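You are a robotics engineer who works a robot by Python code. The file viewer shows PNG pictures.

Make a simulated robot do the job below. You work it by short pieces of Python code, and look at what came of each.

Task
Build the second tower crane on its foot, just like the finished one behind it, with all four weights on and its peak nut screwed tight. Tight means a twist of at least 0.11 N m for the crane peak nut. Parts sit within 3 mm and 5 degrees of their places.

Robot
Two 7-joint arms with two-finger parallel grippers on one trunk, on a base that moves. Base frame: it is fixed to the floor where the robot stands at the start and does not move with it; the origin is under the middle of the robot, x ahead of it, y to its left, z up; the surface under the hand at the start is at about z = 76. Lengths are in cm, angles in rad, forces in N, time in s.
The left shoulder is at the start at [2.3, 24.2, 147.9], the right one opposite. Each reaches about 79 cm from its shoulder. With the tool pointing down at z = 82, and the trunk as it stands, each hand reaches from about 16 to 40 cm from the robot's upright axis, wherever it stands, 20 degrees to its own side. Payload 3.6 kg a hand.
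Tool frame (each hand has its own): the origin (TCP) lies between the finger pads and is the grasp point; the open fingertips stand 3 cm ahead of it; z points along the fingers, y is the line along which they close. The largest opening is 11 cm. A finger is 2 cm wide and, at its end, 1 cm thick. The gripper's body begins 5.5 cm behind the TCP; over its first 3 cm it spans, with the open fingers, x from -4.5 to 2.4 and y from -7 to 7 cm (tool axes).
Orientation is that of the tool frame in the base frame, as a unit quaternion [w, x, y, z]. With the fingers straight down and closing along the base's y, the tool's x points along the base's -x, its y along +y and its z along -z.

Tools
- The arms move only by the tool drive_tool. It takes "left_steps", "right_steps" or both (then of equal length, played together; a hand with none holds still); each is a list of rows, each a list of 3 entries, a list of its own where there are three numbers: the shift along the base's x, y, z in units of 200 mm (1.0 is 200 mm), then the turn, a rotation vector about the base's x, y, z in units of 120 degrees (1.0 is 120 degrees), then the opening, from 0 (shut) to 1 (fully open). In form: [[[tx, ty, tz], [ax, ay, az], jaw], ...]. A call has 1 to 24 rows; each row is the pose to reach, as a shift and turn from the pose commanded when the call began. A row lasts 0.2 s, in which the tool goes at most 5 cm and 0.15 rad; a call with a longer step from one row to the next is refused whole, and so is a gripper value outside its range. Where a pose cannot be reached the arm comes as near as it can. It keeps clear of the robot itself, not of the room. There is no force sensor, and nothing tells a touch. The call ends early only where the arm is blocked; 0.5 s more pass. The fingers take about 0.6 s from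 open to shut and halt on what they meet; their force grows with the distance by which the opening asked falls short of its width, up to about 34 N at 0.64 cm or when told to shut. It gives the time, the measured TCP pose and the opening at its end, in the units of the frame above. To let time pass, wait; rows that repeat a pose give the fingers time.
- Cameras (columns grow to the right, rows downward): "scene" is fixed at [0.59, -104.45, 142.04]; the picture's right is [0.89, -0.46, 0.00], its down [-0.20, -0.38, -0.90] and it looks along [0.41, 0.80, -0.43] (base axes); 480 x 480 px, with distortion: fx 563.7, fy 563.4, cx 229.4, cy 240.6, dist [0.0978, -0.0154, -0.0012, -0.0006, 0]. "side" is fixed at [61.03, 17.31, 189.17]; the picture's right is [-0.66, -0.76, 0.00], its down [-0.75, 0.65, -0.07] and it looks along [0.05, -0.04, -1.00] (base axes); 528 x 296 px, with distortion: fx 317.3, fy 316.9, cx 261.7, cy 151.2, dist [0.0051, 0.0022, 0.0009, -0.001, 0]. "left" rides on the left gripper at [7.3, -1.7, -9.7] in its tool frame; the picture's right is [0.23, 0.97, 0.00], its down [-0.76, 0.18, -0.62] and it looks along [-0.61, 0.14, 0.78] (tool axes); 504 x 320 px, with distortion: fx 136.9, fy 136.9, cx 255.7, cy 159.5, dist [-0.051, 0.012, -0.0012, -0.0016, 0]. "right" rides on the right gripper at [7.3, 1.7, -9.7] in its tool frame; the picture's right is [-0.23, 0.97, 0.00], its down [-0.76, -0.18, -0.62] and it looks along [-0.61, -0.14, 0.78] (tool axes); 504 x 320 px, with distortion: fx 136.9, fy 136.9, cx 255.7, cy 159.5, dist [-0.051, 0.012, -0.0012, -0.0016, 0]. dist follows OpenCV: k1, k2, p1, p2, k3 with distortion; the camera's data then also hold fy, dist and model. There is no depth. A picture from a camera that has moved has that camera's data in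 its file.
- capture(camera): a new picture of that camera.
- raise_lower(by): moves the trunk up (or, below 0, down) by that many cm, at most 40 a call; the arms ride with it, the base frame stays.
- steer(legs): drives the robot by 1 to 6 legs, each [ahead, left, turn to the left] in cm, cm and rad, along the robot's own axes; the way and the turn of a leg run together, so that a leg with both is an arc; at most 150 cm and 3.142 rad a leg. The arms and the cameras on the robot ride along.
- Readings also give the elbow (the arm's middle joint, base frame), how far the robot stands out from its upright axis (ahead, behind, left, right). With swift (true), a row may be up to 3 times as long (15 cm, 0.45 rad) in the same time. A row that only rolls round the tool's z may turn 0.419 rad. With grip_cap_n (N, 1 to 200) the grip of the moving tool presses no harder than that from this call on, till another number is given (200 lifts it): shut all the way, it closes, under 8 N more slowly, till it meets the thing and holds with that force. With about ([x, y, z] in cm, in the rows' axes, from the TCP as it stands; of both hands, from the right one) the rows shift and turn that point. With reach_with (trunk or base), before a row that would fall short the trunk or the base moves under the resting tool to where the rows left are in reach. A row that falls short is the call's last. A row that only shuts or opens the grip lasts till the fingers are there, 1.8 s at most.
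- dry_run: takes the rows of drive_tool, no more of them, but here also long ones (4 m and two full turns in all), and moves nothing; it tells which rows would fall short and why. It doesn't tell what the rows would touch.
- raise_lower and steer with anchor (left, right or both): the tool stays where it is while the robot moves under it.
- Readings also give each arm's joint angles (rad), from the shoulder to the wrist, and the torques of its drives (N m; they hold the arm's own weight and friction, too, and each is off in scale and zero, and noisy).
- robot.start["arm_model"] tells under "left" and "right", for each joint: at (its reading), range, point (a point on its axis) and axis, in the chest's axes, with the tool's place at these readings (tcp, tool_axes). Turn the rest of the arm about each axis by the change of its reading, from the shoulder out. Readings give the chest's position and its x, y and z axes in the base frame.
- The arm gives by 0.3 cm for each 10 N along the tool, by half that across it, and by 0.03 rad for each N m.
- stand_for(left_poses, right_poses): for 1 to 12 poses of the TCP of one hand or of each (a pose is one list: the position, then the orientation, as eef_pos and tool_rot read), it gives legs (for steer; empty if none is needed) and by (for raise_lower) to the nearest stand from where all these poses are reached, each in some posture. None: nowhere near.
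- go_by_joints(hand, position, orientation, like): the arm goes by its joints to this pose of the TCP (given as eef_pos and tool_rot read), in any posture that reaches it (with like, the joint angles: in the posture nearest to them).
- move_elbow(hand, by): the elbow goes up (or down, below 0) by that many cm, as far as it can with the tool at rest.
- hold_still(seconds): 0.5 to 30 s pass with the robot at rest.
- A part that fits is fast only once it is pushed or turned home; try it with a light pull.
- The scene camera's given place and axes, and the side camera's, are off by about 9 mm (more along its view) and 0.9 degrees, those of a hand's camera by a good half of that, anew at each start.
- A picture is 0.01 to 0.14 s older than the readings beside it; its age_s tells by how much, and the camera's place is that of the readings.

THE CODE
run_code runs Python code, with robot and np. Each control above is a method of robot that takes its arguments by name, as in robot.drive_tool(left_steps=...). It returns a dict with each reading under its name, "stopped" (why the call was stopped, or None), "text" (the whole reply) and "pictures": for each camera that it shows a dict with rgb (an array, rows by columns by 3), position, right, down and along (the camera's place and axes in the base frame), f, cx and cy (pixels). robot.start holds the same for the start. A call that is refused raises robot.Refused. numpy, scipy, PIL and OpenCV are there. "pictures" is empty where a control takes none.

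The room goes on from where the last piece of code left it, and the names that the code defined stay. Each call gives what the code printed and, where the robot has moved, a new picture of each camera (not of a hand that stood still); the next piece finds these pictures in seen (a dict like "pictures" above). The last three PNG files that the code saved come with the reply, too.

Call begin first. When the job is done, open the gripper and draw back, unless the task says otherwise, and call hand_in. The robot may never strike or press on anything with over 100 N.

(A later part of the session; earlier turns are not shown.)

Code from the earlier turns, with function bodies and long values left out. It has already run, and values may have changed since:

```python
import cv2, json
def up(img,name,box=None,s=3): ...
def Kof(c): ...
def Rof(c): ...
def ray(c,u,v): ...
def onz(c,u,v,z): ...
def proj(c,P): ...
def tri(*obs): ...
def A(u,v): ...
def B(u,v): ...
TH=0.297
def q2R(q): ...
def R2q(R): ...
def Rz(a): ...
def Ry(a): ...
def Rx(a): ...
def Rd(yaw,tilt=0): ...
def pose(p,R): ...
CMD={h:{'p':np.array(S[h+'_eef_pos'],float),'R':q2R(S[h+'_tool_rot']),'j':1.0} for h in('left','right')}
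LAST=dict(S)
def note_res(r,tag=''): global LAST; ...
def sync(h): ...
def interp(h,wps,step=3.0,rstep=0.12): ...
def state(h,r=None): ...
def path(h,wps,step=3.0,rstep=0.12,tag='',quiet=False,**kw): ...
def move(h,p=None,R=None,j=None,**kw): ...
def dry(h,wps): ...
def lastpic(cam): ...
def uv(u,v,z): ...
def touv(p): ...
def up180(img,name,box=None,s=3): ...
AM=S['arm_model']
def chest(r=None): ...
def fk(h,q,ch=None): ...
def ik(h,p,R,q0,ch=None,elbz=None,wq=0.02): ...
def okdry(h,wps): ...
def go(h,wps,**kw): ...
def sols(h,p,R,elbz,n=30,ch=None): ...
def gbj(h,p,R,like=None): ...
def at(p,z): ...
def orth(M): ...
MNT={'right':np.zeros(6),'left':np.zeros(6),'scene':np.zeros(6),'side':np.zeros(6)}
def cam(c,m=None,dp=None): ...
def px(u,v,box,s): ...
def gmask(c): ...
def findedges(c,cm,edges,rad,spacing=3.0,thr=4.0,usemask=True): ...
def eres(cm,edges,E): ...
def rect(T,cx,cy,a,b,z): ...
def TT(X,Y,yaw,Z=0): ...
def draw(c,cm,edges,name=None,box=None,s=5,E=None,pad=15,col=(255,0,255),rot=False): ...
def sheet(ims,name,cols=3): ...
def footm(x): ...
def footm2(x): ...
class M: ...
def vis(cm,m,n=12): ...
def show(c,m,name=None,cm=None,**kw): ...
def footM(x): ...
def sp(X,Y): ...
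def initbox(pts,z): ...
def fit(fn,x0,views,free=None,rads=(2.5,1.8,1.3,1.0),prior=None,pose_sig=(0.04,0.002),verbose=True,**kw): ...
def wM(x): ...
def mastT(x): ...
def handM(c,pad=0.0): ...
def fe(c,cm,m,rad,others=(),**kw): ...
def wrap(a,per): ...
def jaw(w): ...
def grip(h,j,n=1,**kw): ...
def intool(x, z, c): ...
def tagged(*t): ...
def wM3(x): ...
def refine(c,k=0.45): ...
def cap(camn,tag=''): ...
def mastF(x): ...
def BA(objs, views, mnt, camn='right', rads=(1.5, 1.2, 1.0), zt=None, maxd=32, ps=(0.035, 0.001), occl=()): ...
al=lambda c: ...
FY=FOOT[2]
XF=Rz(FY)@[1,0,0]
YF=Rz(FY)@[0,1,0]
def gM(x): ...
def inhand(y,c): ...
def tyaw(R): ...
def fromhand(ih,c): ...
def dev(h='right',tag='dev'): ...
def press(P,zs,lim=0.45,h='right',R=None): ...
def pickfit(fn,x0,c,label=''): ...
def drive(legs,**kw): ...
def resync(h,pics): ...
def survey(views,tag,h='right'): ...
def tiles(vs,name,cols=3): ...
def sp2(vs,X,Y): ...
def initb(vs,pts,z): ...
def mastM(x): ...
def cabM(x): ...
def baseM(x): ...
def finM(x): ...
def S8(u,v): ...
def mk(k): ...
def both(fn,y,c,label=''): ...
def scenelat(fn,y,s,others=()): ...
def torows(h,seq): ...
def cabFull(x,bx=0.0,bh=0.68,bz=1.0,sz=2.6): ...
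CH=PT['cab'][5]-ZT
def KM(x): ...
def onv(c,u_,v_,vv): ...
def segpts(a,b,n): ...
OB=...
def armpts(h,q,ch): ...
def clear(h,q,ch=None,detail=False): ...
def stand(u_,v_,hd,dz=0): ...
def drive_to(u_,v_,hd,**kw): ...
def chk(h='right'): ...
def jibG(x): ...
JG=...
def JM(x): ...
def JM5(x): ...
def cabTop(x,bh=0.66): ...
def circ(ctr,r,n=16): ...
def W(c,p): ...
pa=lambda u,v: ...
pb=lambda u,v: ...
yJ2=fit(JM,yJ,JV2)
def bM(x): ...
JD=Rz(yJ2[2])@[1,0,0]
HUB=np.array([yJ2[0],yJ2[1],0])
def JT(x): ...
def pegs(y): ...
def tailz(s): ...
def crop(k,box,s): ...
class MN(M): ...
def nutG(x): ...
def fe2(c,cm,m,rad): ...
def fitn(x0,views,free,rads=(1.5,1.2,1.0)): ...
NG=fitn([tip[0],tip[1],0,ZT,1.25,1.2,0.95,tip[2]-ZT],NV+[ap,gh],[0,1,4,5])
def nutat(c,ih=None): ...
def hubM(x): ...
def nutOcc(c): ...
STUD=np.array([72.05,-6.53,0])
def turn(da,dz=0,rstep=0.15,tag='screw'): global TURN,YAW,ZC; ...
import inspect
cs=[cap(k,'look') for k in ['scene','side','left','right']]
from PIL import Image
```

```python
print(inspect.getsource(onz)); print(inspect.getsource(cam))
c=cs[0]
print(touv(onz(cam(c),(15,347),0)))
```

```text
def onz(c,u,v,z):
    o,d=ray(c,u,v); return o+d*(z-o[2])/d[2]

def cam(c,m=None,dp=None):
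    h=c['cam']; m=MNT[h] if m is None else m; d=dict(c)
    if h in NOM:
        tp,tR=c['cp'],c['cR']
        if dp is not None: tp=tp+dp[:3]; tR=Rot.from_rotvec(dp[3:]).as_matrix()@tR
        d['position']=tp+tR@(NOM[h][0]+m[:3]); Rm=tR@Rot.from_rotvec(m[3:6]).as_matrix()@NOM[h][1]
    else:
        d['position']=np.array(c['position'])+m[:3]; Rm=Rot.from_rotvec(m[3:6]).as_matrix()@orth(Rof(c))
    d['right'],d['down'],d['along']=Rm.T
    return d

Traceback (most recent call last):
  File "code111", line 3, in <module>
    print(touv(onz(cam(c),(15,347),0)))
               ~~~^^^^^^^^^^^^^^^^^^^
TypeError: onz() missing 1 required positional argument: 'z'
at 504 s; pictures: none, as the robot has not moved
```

```python
print('leg',touv(onz(cam(cs[0]),15,347,0)))
CABP=np.array([72.05,-6.53,100.6]); R_top=Rd(FY+np.pi,-np.pi/2); R_bot=Rd(FY,np.pi/2)
print(R_top.round(2),R_bot.round(2))
for st in [(10,-36,0.4,0),(10,-38,0.3,0),(8,-36,0.4,0),(10,-36,0.4,4)]:
    ch=stand(*st); print(st)
    for nm,R_ in (('top',R_top),('bot',R_bot)):
        for back in (1,9):
            q0=np.array([0.96,-0.14,-1.59,1.15,-0.38,-1.34,-0.98] if nm=='top' else [0.96,-0.14,-1.59,1.15,2.01,1.34,-1.73])
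            q,e,el=ik('left',CABP-back*XF,R_,q0,ch); print('  L',nm,back,q.round(2),round(e,2),touv(el).round(0))
    q0=np.array([1.68,0.4,-1.69,1.25,2.19,-1.78,-0.21])
    for z in (106.5,113):
        q,e,el=ik('right',at(STUD,z),Rd(2.3),q0,ch); print('  R',z,q.round(2),round(e,2),touv(el).round(0))
print(np.array(AM['left']['range']))
print(np.array(AM['right']['range']))
```

```text
leg [44.56 99.87  0.  ]
[[ 0.    0.45  0.89]
 [ 0.   -0.89  0.45]
 [ 1.    0.   -0.  ]] [[-0.   -0.45  0.89]
 [-0.    0.89  0.45]
 [-1.    0.   -0.  ]]
(10, -36, 0.4, 0)
  L top 1 [ 0.96 -0.14 -1.59  1.15 -0.38 -1.33 -0.98] 0.0 [ 29.  -9. 108.]
  L top 9 [ 0.82 -0.02 -1.59  1.49 -0.38 -1.56 -1.05] 0.0 [ 26.  -7. 104.]
  L bot 1 [ 0.96 -0.14 -1.59  1.15  2.01  1.33 -1.73] 0.0 [ 29.  -9. 108.]
  L bot 9 [ 0.85 -0.02 -1.62  1.49  1.86  1.58 -1.96] 0.0 [ 26.  -7. 105.]
  R 106.5 [ 1.68  0.4  -1.69  1.25  2.19 -1.78 -0.21] 0.0 [ 55. -54. 128.]
  R 113 [ 1.81  0.4  -1.69  1.24  2.34 -1.9  -0.16] 0.0 [ 55. -54. 132.]
(10, -38, 0.3, 0)
  L top 1 [ 0.95  0.04 -1.54  1.31 -0.35 -1.41 -0.99] 0.0 [ 31.  -8. 107.]
  L top 9 [ 0.8   0.13 -1.53  1.61 -0.37 -1.61 -1.05] 0.0 [ 27.  -6. 104.]
  L bot 1 [ 0.96  0.04 -1.56  1.31  2.    1.42 -1.78] 0.0 [ 31.  -8. 108.]
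  L bot 9 [ 0.83  0.13 -1.57  1.61  1.82  1.64 -2.  ] 0.0 [ 27.  -6. 104.]
  R 106.5 [ 1.66  0.15 -1.67  0.98  2.2  -1.81 -0.31] 0.0 [ 52. -52. 127.]
  R 113 [ 1.77  0.14 -1.65  0.96  2.34 -1.94 -0.26] 0.0 [ 52. -52. 131.]
(8, -36, 0.4, 0)
  L top 1 [ 0.99 -0.19 -1.6   1.02 -0.39 -1.27 -0.95] 0.0 [ 28. -11. 109.]
  L top 9 [ 0.86 -0.05 -1.59  1.4  -0.38 -1.51 -1.04] 0.0 [ 25.  -8. 105.]
  L bot 1 [ 0.98 -0.19 -1.58  1.02  2.03  1.26 -1.66] 0.0 [ 28. -11. 109.]
  L bot 9 [ 0.88 -0.05 -1.61  1.4   1.9   1.53 -1.9 ] 0.0 [ 25.  -7. 106.]
  R 106.5 [ 1.67  0.37 -1.68  1.13  2.19 -1.8  -0.28] 0.0 [ 53. -52. 128.]
  R 113 [ 1.79  0.36 -1.67  1.12  2.33 -1.93 -0.23] 0.0 [ 53. -52. 131.]
(10, -36, 0.4, 4)
  L top 1 [ 0.92 -0.19 -1.65  0.98 -0.47 -1.29 -0.86] 0.0 [ 29. -11. 111.]
  L top 9 [ 0.79 -0.04 -1.64  1.35 -0.46 -1.52 -0.95] 0.0 [ 25.  -8. 108.]
  L bot 1 [ 0.92 -0.19 -1.64  0.98  1.95  1.28 -1.58] 0.0 [ 29. -11. 111.]
  L bot 9 [ 0.81 -0.04 -1.67  1.35  1.82  1.54 -1.82] 0.0 [ 25.  -8. 108.]
  R 106.5 [ 1.61  0.39 -1.7   1.23  2.1  -1.71 -0.25] 0.0 [ 55. -53. 130.]
  R 113 [ 1.73  0.4  -1.69  1.25  2.24 -1.83 -0.19] 0.0 [ 55. -54. 133.]
[[-1.15  2.97]
 [-0.4   2.57]
 [-2.57  2.57]
 [ 0.03  2.51]
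 [-2.86  2.86]
 [-2.86  2.86]
 [-3.    3.  ]]
[[-1.15  2.97]
 [-0.4   2.57]
 [-2.57  2.57]
 [ 0.03  2.51]
 [-2.86  2.86]
 [-2.86  2.86]
 [-3.    3.  ]]
at 504 s; pictures: none, as the robot has not moved
```

```python
r=drive([[0,0,0.35]])
x_,y_,h_=LAST['robot x, y, heading']; d=Rz(-h_)@(uv(10,-37,0)-[x_,y_,0])
r=drive([[d[0],d[1],0]])
print(touv(CMD['left']['p']),touv(CMD['right']['p'])); print(LAST['robot x, y, heading'][2]-TH)
```

```text
[14.03, -11.31, 0.645] [ 10.11 -14.92   0.  ] None
[20.22, -32.46, 0.645] [  9.84 -36.96   0.  ] None
[ 44.24  -9.45 105.44] [ 57.55 -33.01 115.92]
0.34800000000000003
at 508 s; pictures: scene, right, left, side
```

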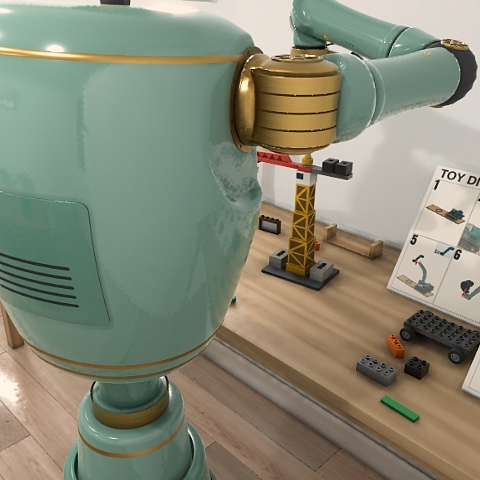

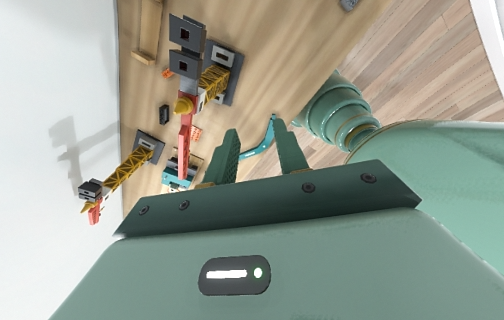

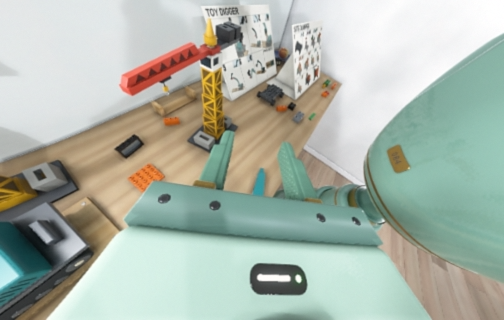

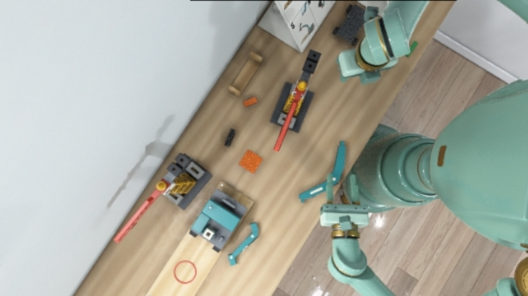

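```python
vs=[]
vs.append(cap('right','rs'))
for p_,yw in ((at(STUD,116)-5*XF,2.3),(at(STUD,116),2.3),(at(STUD,114),2.9),(at(STUD,114),3.6),(at(STUD,114),2.3)):
    go('right',[(p_,Rd(yw),None)],step=2,quiet=True); vs.append(cap('right','rs'))
resync('right',vs); state('right'); chk('right')
```

```text
resync [-0.   -0.08  0.05] [-0.   -0.05  0.05]
right p [ 72.01  -6.64 114.07] err [-0.04 -0.03  0.02] rot err(deg) [-0.19 -0.09  0.12] gap 3.57 
   q [1.607, 0.25, -1.319, 1.091, 2.206, -2.211, -0.051] elb [66.08, -34.42, 127.64] tq [12.49, 0.01, 7.33, 1.89, -0.05, -0.03, 0.11]
   clear {} elbow [ 53.11 -52.25 127.64] q [1.607, 0.25, -1.319, 1.091, 2.206, -2.211, -0.051]
at 516 s; pictures: scene, right, side
```

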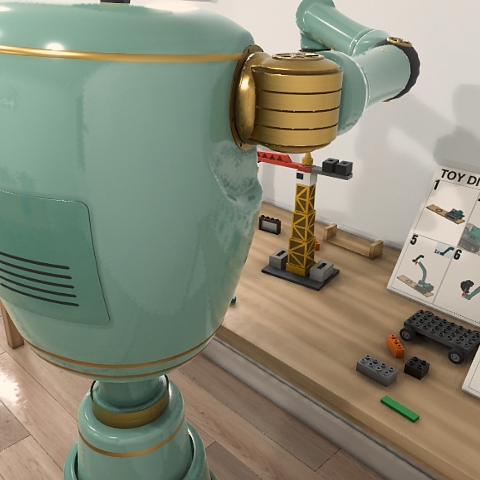

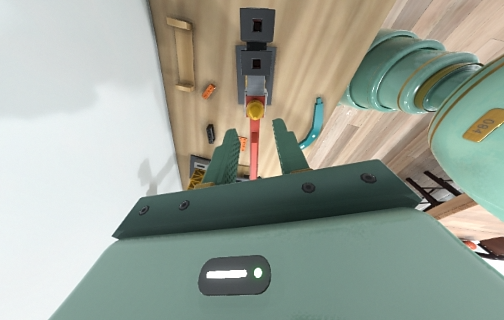

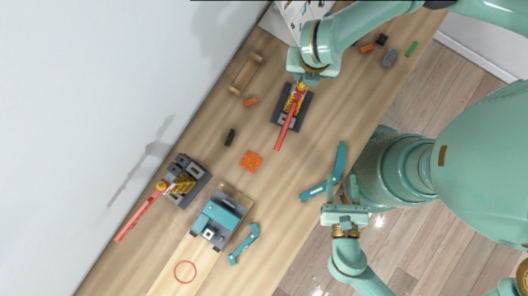

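```python
print('JG',JG.round(2)); print('NG',NG); print('yJ2',yJ2)
x=fit(hubM,yJ2,vs[2:],free=[0,1,2])
Lp=uv(50,-23,100.6)
wp=[(Lp,R_top,jaw(6))]
print(dry('left',wp))
print(dry('left',wp+[(CABP-9*XF,R_top,jaw(6)),(CABP-1*XF,R_top,jaw(6))]))
```

```text
JG [92.42 -3.44  1.85 81.06  1.52  1.41  0.75 10.31  1.21  0.    0.81  0.    5.52  8.7   0.41  1.29  0.82]
NG [ 55.6  -33.39   0.    76.09   1.24   1.42   0.95   3.95]
yJ2 [ 72.09  -6.58   2.04 103.1 ]
fit [72.114, -6.596, 2.031, 103.096] n 98 med px 0.18
every row is in reach
every row is in reach
at 516 s; pictures: scene, side
```

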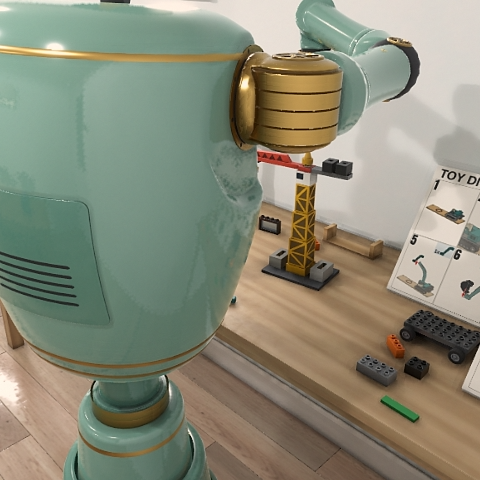

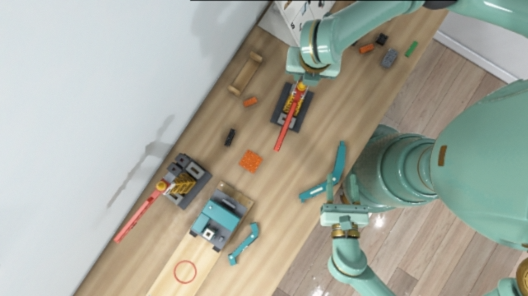

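```python
REF0=vs
vl=[cap('left','ls')]
go('left',[(Lp,R_top,jaw(6))],step=2,rstep=0.1); vl.append(cap('left','ls'))
for b,dy in ((13,2),(12,0),(9,0)):
    go('left',[(CABP-b*XF+dy*YF,R_top,None)],step=2,quiet=True); vl.append(cap('left','ls'))
resync('left',vl); state('left'); state('right')
print(LAST['chest position'])
Image.fromarray(crop(vl[-1],(130,20,380,200),4)).save('l1.png')
```

```text
left p [ 54.56  -7.51 100.65] err [ 0.02 -0.15  0.05] rot err(deg) [ 0.24  0.06 -0.2 ] gap 6.03 
   q [0.419, 0.293, -1.285, 1.895, -0.716, -1.358, -1.333] elb [14.24, 1.4, 99.62] tq [6.15, -3.29, 1.56, 5.02, -0.58, -0.06, 0.05]
resync [ 0.02 -0.27  0.  ] [-0.12  0.19  0.23]
left p [ 64.06 -10.78 100.52] err [ 0.04  0.05 -0.08] rot err(deg) [0.12 0.08 0.06] gap 6.03 
   q [0.545, 0.007, -1.262, 1.518, -0.723, -1.281, -1.312] elb [22.51, -3.48, 100.97] tq [8.51, -5.47, 1.77, 5.13, -0.58, 0.08, 0.14]
right p [ 71.99  -6.67 114.07] err [-0.06 -0.06  0.02] rot err(deg) [-0.14  0.01  0.27] gap 3.57 
   q [1.613, 0.251, -1.319, 1.094, 2.211, -2.215, -0.049] elb [66.26, -34.76, 127.75] tq [12.64, -0.54, 7.57, 1.34, -0.14, 0.02, 0.08]
[22.35, -30.99, 128.39]
at 524 s; pictures: scene, left, side, l1.png
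```

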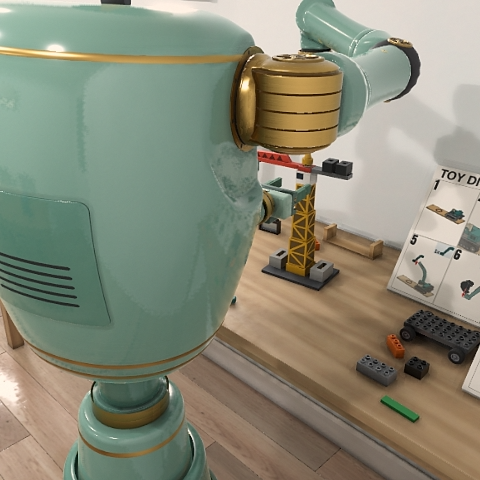

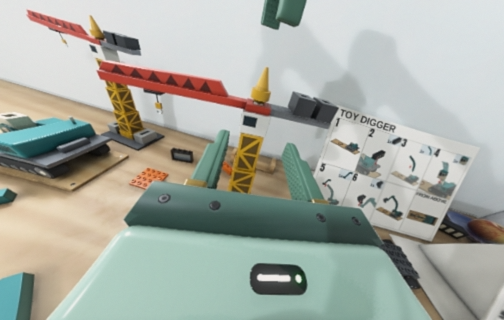

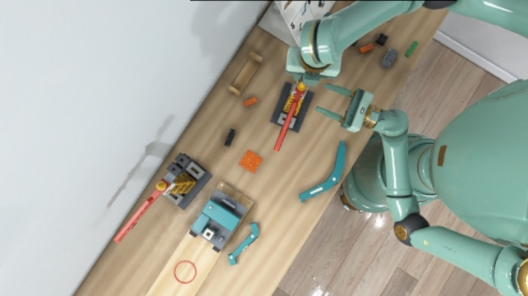

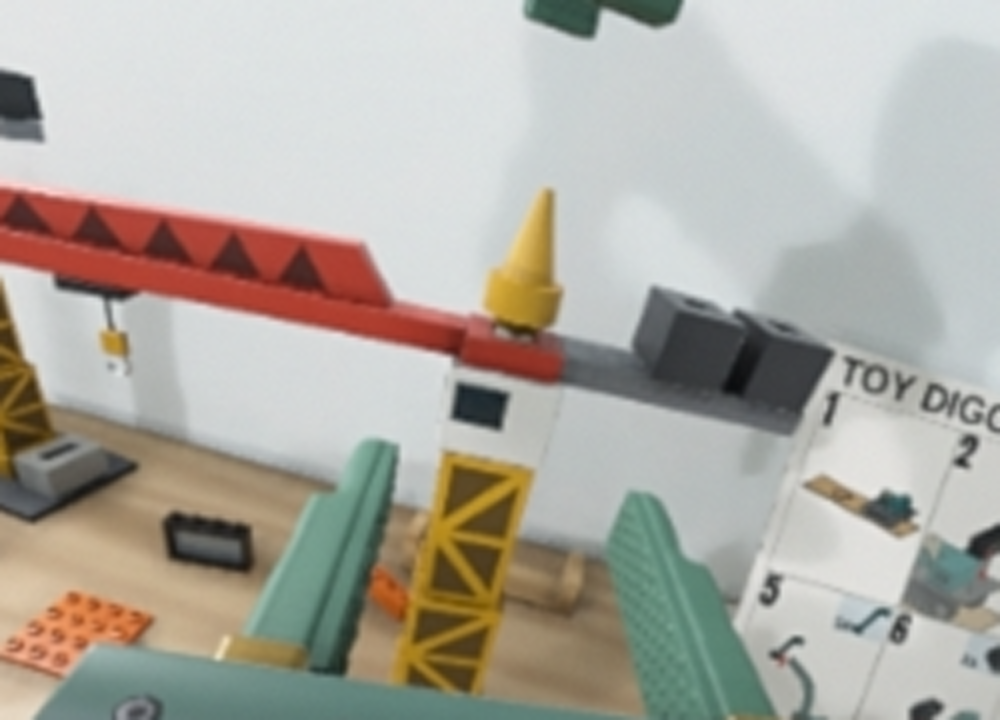

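```python
go('right',[(at(STUD,114),Rd(3.6),None)],quiet=True)
vr=[];vl2=[]
for b in (7,5.5):
    go('left',[(CABP-b*XF,R_top,None)],step=1,quiet=True); c,d=dev('left'); vl2.append(c); vr.append(cap('right','lf'))
print(MNT['left'],MNT['right'])
def pts(c,P_,box,s,name=None):
    im=crop(c,box,s).copy(); cm=cam(c)
    for p in P_:
        u,v=np.ravel(proj(cm,np.array(p)))[:2]
        cv2.drawMarker(im,(int((u-box[0]+.5)*s),int((v-box[1]+.5)*s)),(255,0,255),cv2.MARKER_CROSS,12,1)
    if name: Image.fromarray(im).save(name)
    return im
def tips(h='left',gap=None):
    p,R=CMD[h]['p'],CMD[h]['R']; g_=(gap or LAST[h+'_finger_gap'])/2
    return [p+R@np.array([sx*1,sy*yy,3]) for sx in(1,-1) for sy in (1,-1) for yy in (g_,g_+1)]
pts(vr[-1],tips(),(190,50,320,160),8,'r1.png')
KX=[72.07,-6.55,FY+np.pi/2,102.15-CH]
print(CH)
show(vl2[-1],[KM(KX),hubM(x)],'l1.png',box=(170,40,350,190),s=6)
```

```text
cmd [ 65.79  -9.67 100.6 ] dev [-0.04  0.01 -0.08] tilt [-0.19  0.22 -0.18] gap 6.03 tq [9.45, -5.35, 1.65, 5.04, -0.6, 0.0, 0.11]
  cmd [ 67.13  -8.99 100.6 ] dev [-0.02 -0.03  0.08] tilt [-0.15  0.16  0.05] gap 6.03 tq [9.62, -5.84, 1.79, 5.06, -0.49, 0.04, 0.06]
[ 0.35 -0.12  0.09 -0.    0.01  0.01] [-0.74 -0.11  0.08  0.   -0.02  0.  ]
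4.176926955374398
at 528 s; pictures: scene, right, left, side, r1.png, l1.png
```

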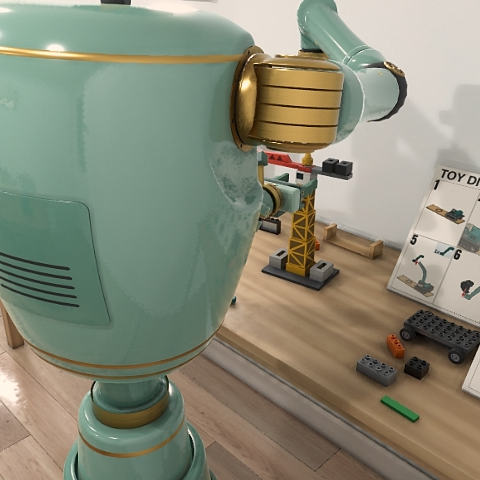

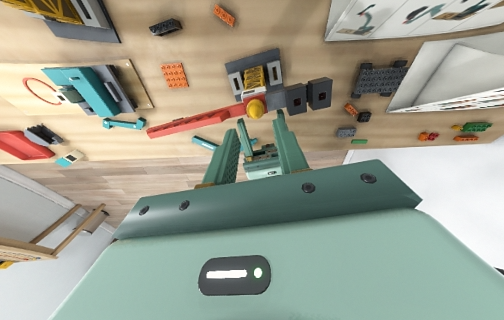

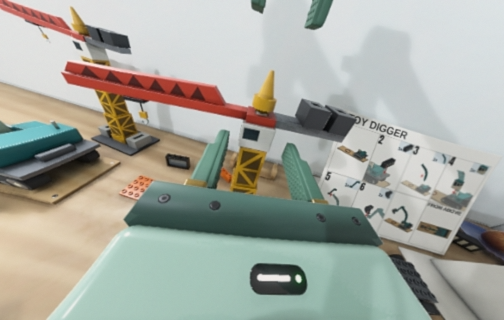

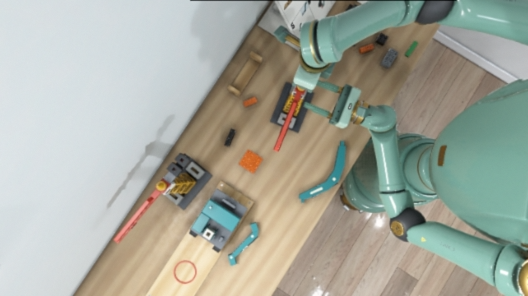

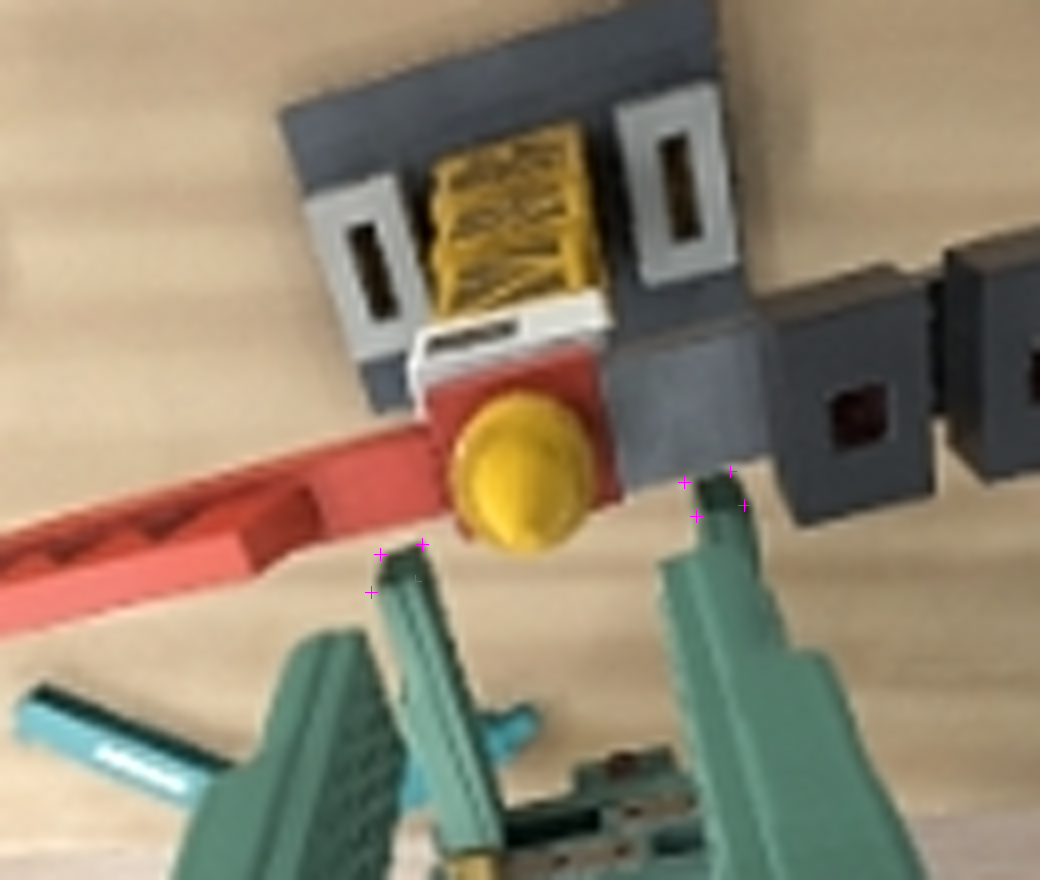

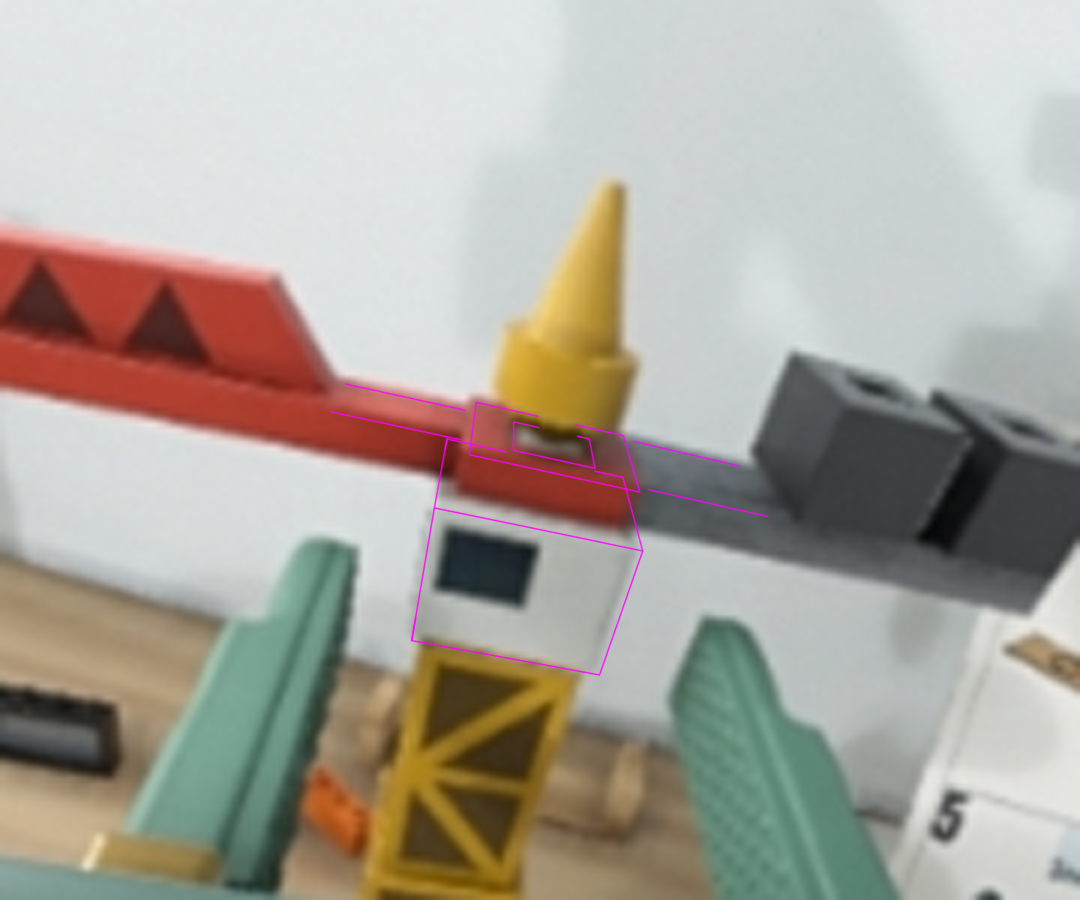

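```python
KX=np.array(KX,float)
kx=fit(KM,KX,vs[2:]+vr,free=[0,1,2,3],others=[hubM(x)])
print('cab rel CABP',(kx[:2]-CABP[:2])@XF[:2],(kx[:2]-CABP[:2])@YF[:2],'top',kx[3]+CH)
for b in (4,2.5,1):
    go('left',[(CABP-b*XF,R_top,None)],step=0.75,quiet=True); c,d=dev('left'); vl2.append(c); vr.append(cap('right','lf'))
im1=pts(vr[-1],tips(),(215,70,300,140),8)
im2=pts(vl2[-1],tips(),(195,80,315,190),6)
sheet([im1,im2],'l1.png',cols=2)
```

```text
fit [71.784, -6.308, 2.006, 96.831] n 92 med px 0.34
cab rel CABP -0.13861634248528396 0.31769623697037536 top 101.00776337493421
  cmd [ 68.47  -8.32 100.6 ] dev [-0.   -0.07 -0.1 ] tilt [-0.21  0.14 -0.03] gap 6.03 tq [10.83, -6.25, 1.66, 4.35, -0.57, 0.08, 0.2]
  cmd [ 69.81  -7.65 100.6 ] dev [-0.05 -0.12 -0.03] tilt [-0.12  0.17 -0.16] gap 6.03 tq [11.11, -6.23, 1.96, 4.45, -0.56, -0.01, 0.12]
  cmd [ 71.16  -6.98 100.6 ] dev [ 0.03 -0.07  0.09] tilt [-0.17  0.22 -0.08] gap 6.03 tq [11.32, -6.2, 1.97, 4.68, -0.55, -0.13, 0.11]
at 530 s; pictures: scene, left, side, l1.png
```

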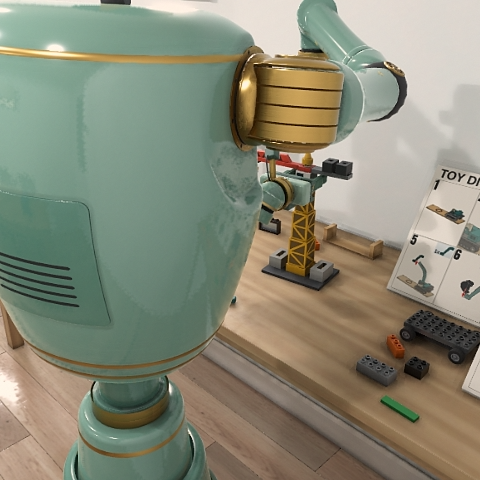

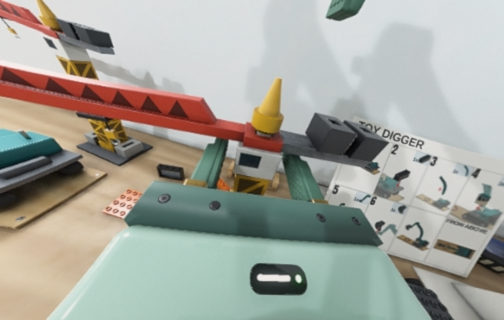

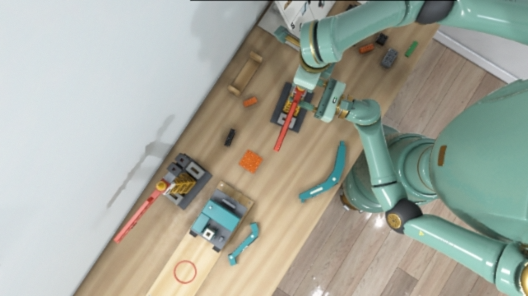

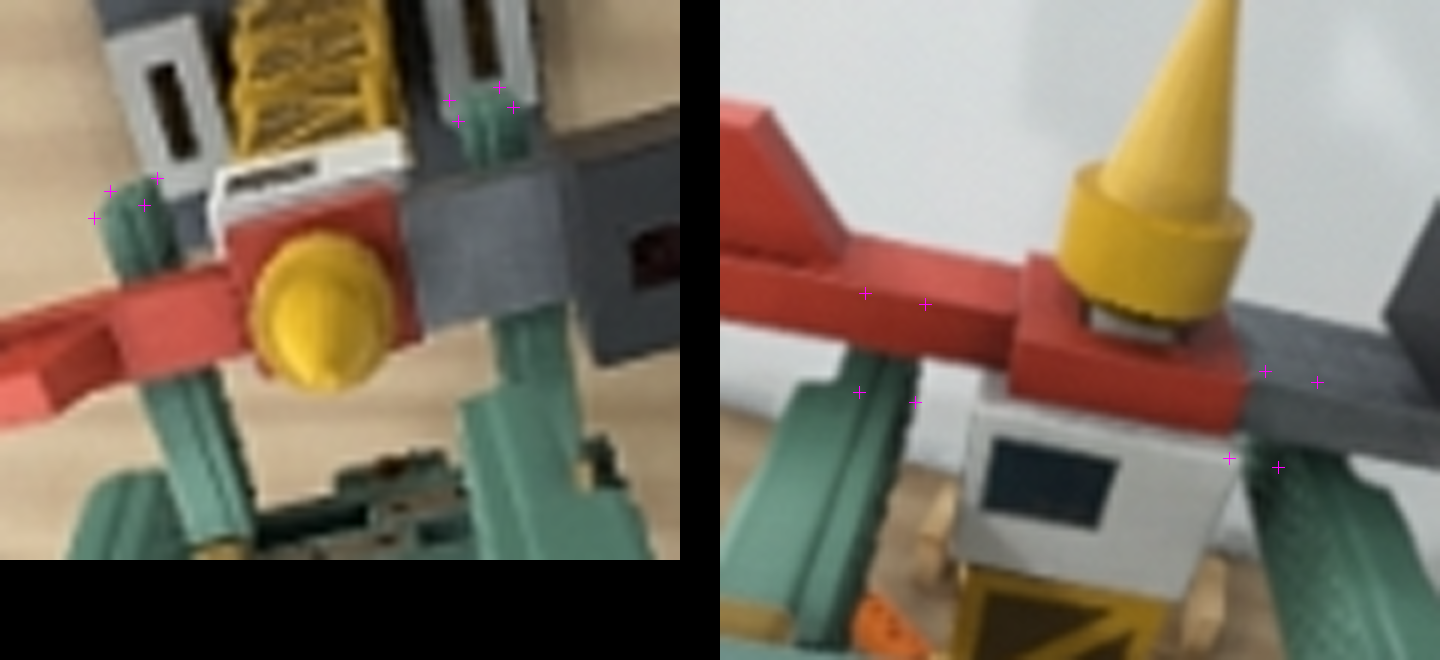

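```python
grip('left',jaw(4.4),n=2,grip_cap_n=10)
a=cap('right','lf'); b=cap('left','lf')
sheet([crop(a,(225,75,290,125),11),crop(b,(215,115,305,185),8)],'l1.png',cols=2)
```

```text
left p [ 71.13  -7.01 100.6 ] err [-0.03 -0.03  0.  ] rot err(deg) [-0.35  0.08  0.36] gap 4.54 
   q [0.71, -0.098, -1.215, 1.199, -0.726, -1.119, -1.229] elb [28.0, -4.07, 104.07] tq [11.2, -5.63, 1.61, 4.59, -0.58, -0.04, 0.11]
at 532 s; pictures: scene, left, side, l1.png
```

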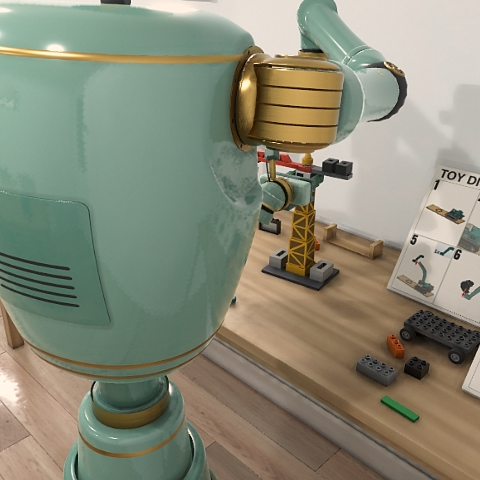

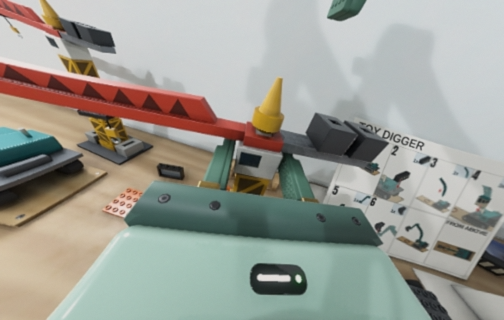

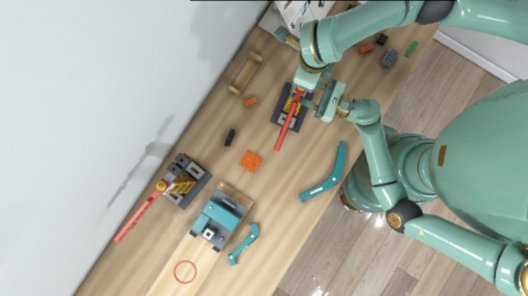

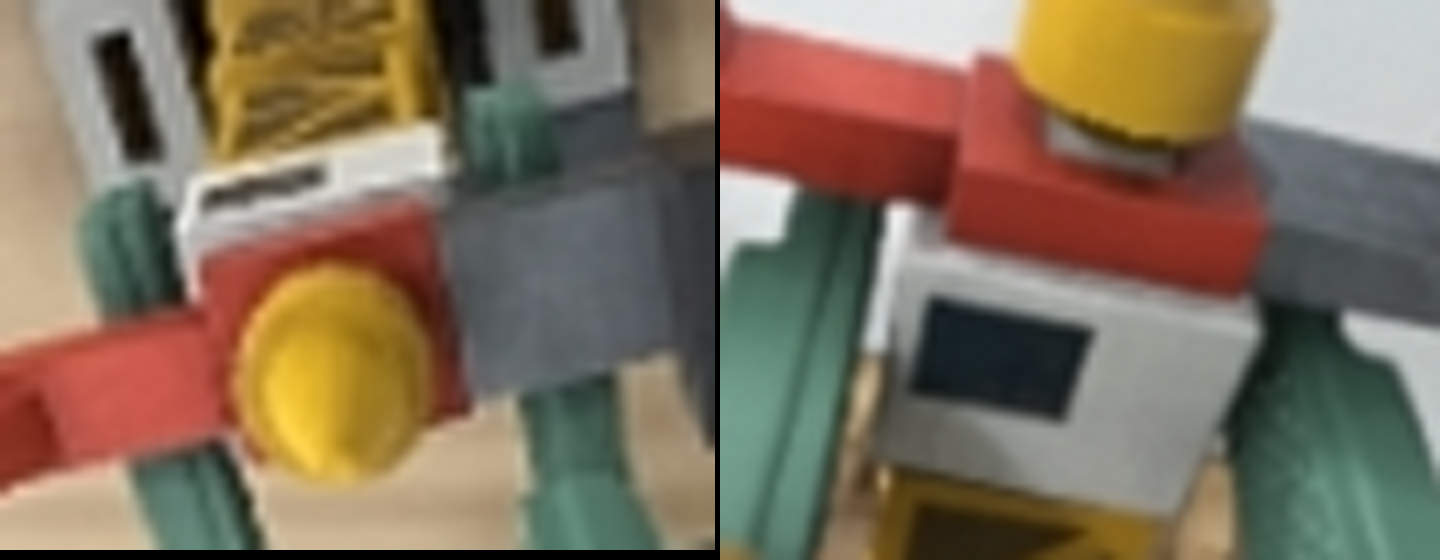

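```python
SB=cap('scene','pre')
grip('left',0,n=2,grip_cap_n=6)
a2=cap('right','lf'); b2,_=dev('left')
grip('left',0,n=2,grip_cap_n=28)
a3=cap('right','lf'); b3,_=dev('left')
sheet([crop(k,(140,40,340,150),3) for k in (a,a2,a3)]+[crop(k,(150,70,350,190),3) for k in (b,b2,b3)],'l1.png',cols=3)
def shift(i0,i1,box):
    g0=cv2.cvtColor(i0['rgb'],cv2.COLOR_RGB2GRAY).astype(np.float32); g1=cv2.cvtColor(i1['rgb'],cv2.COLOR_RGB2GRAY).astype(np.float32)
    m=np.zeros(g0.shape,np.uint8); m[box[1]:box[3],box[0]:box[2]]=1
    W=np.eye(2,3,dtype=np.float32)
    try: cc,W=cv2.findTransformECC(g0,g1,W,cv2.MOTION_TRANSLATION,(3,100,1e-5),m,3)
    except Exception as e: return None
    return W[:,2].round(2)
for nm,bx in (('tip',(145,118,180,142)),('tail',(288,76,335,114)),('nut',(246,98,266,120)),('foot',(225,48,280,70))): print(nm,shift(a,a3,bx))
```

```text
left p [ 71.19  -6.95 100.47] err [ 0.03  0.03 -0.13] rot err(deg) [-0.19  0.12  0.2 ] gap 3.77 
   q [0.71, -0.096, -1.215, 1.201, -0.728, -1.121, -1.23] elb [28.04, -3.46, 104.13] tq [11.85, -6.5, 2.05, 4.68, -0.78, -0.08, 0.18]
  cmd [ 71.16  -6.98 100.6 ] dev [ 0.01 -0.04 -0.08] tilt [-0.17  0.01  0.15] gap 3.77 tq [11.85, -6.5, 2.05, 4.68, -0.78, -0.08, 0.18]
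left p [ 71.12  -7.06 100.5 ] err [-0.04 -0.08 -0.1 ] rot err(deg) [-0.21  0.2   0.37] gap 3.74 
   q [0.71, -0.098, -1.215, 1.199, -0.726, -1.119, -1.232] elb [27.92, -3.58, 103.99] tq [11.81, -6.44, 1.94, 4.97, -0.73, -0.11, 0.08]
  cmd [ 71.16  -6.98 100.6 ] dev [-0.06 -0.06 -0.03] tilt [-0.19  0.1   0.25] gap 3.74 tq [11.81, -6.44, 1.94, 4.97, -0.73, -0.11, 0.08]
tip [0.47 0.64]
tail [ 0.39 -0.02]
nut [ 0.61 -0.05]
foot [-0.01  0.06]
at 534 s; pictures: scene, left, side, l1.png
```

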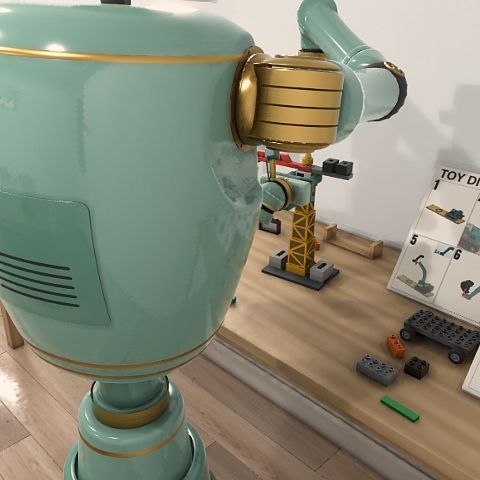

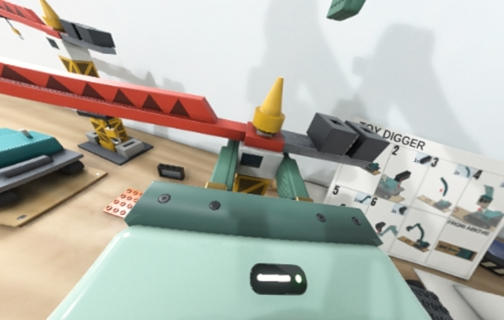

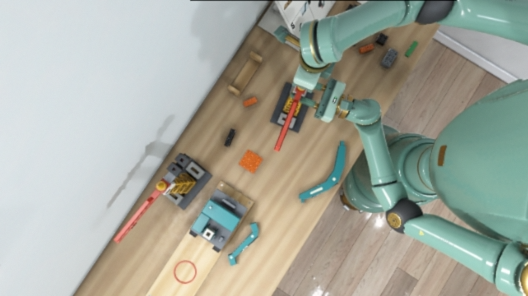

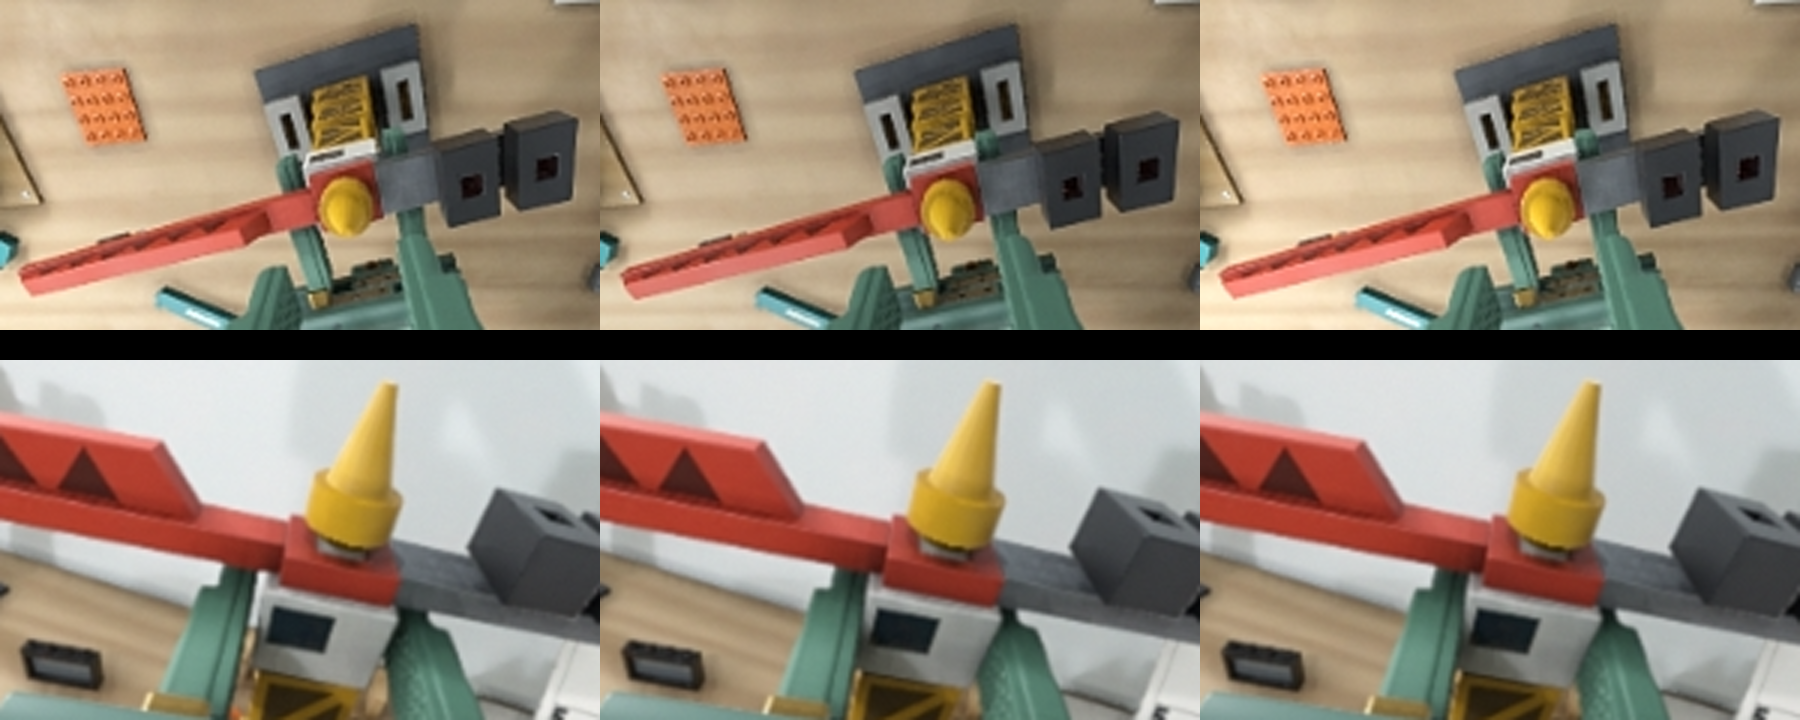

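```python
LH=CMD['left']['p']+0.07*YF
path('left',[(LH,R_top,None)],quiet=True)
a4=cap('right','lf')
for nm,bx in (('tip',(145,118,180,142)),('tail',(288,76,335,114)),('nut',(246,98,266,120)),('foot',(225,48,280,70))): print(nm,shift(a,a4,bx))
print(dry('right',[(at(STUD,114),Rd(5.0),None),(at(STUD,106.6),Rd(5.0),None)]+[(at(STUD,106.5),Rd(y_),None) for y_ in (4,3,2,1,0,-0.3)]))
vn=[]
go('right',[(at(STUD,111.5),Rd(3.6),None)],quiet=True); vn.append(cap('right','nut'))
for y_ in (4.3,5.0):
    go('right',[(at(STUD,111.5),Rd(y_),None)],quiet=True); vn.append(cap('right','nut'))
state('right'); dev('left'); print(LAST['chest position'])
xn=fitn(np.r_[STUD[:2],0,103.5,NG[4:]],vn,[0,1,3])
sheet([show(k,[nutG(xn)],None,box=(225,80,290,140),s=8) for k in vn],'r1.png')
```

```text
tip [0.31 0.72]
tail [0.46 0.03]
nut [0.65 0.03]
foot [-0.01  0.1 ]
every row is in reach
right p [ 72.1   -6.47 111.66] err [0.05 0.06 0.16] rot err(deg) [ 0.25 -0.05  0.19] gap 3.57 
   q [1.388, 0.175, -0.942, 1.108, 2.051, -2.522, -2.608] elb [64.55, -33.1, 121.57] tq [12.22, -0.51, 5.83, 4.48, -0.06, 0.07, 0.11]
  cmd [ 71.12  -6.92 100.6 ] dev [-0.05 -0.11 -0.06] tilt [-0.24  0.03  0.21] gap 3.74 tq [10.91, -6.13, 1.71, 4.28, -0.51, -0.08, 0.1]
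[22.42, -30.9, 128.12]
nut [72.053, -6.541, 0.0, 103.495, 1.235, 1.421, 0.95, 3.954] 53 0.18
at 538 s; pictures: scene, right, left, side, r1.png
```

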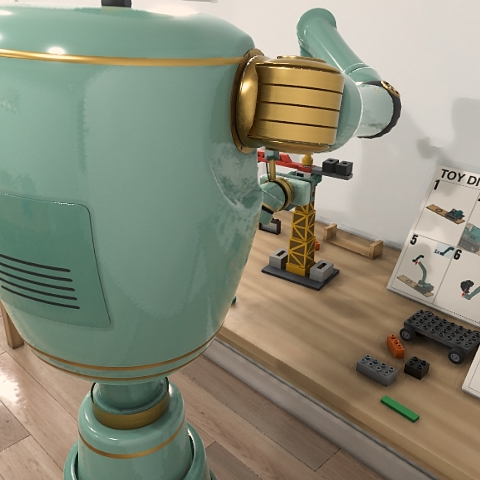

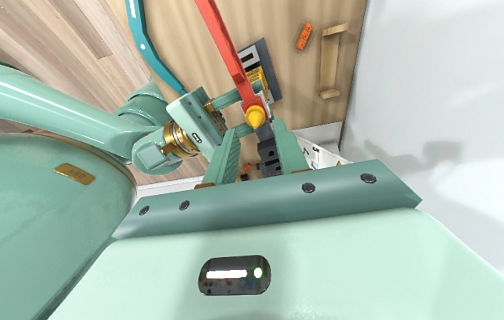

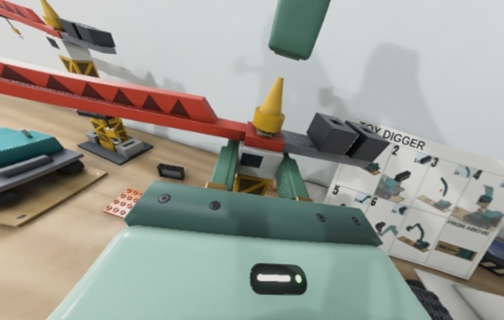

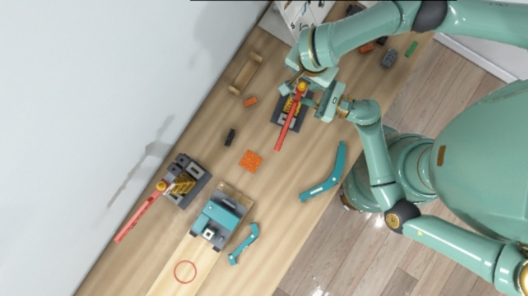

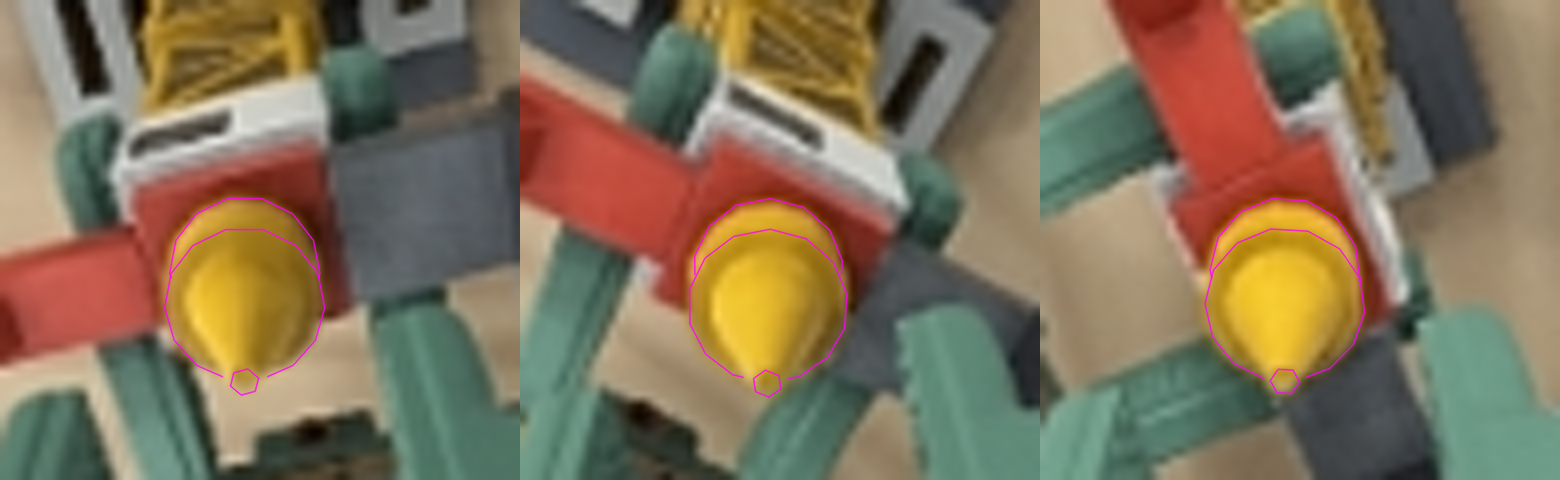

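```python
P=np.array([72.05,-6.54,0.]); YAW=5.0; ZC=106.85
for z in (109,107.6,ZC):
    path('right',[(at(P,z),Rd(YAW),None)],step=1,quiet=True); c,d=dev('right')
def tq(n=6):
    o=[];o2=[]
    for i in range(n):
        r=note_res(robot.hold_still(seconds=0.5)); o.append(r['right_joint torques']+[r['right_joint angles'][6]]); o2.append(r['left_joint torques'])
    o=np.array(o);o2=np.array(o2); print('  R tq',o.mean(0).round(3).tolist(),'sd7 %.3f'%o[:,6].std(),'\n  L tq',o2.mean(0).round(3).tolist()); return o.mean(0),o2.mean(0)
T0=tq()
bl=cap('left','nut'); Image.fromarray(crop(bl,(200,50,340,170),7)).save('l1.png')
```

```text
cmd [ 72.05  -6.54 109.  ] dev [-0.09 -0.03  0.09] tilt [0.14 0.06 0.01] gap 3.57 tq [12.69, -0.6, 5.92, 4.86, -0.14, 0.06, 0.12]
  cmd [ 72.05  -6.54 107.6 ] dev [-0.01 -0.02  0.13] tilt [ 0.14  0.01 -0.  ] gap 3.57 tq [12.26, -1.88, 5.8, 5.23, -0.17, 0.09, 0.1]
  cmd [ 72.05  -6.54 106.85] dev [0.02 0.04 0.08] tilt [ 0.13  0.02 -0.04] gap 3.57 tq [12.4, -1.39, 6.01, 5.06, -0.13, 0.08, 0.11]
  R tq [12.52, -1.053, 5.79, 4.903, -0.118, 0.038, 0.092, -2.709] sd7 0.007 
  L tq [10.795, -5.627, 1.597, 4.065, -0.462, -0.037, 0.11]
at 543 s; pictures: scene, right, side, l1.png
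```

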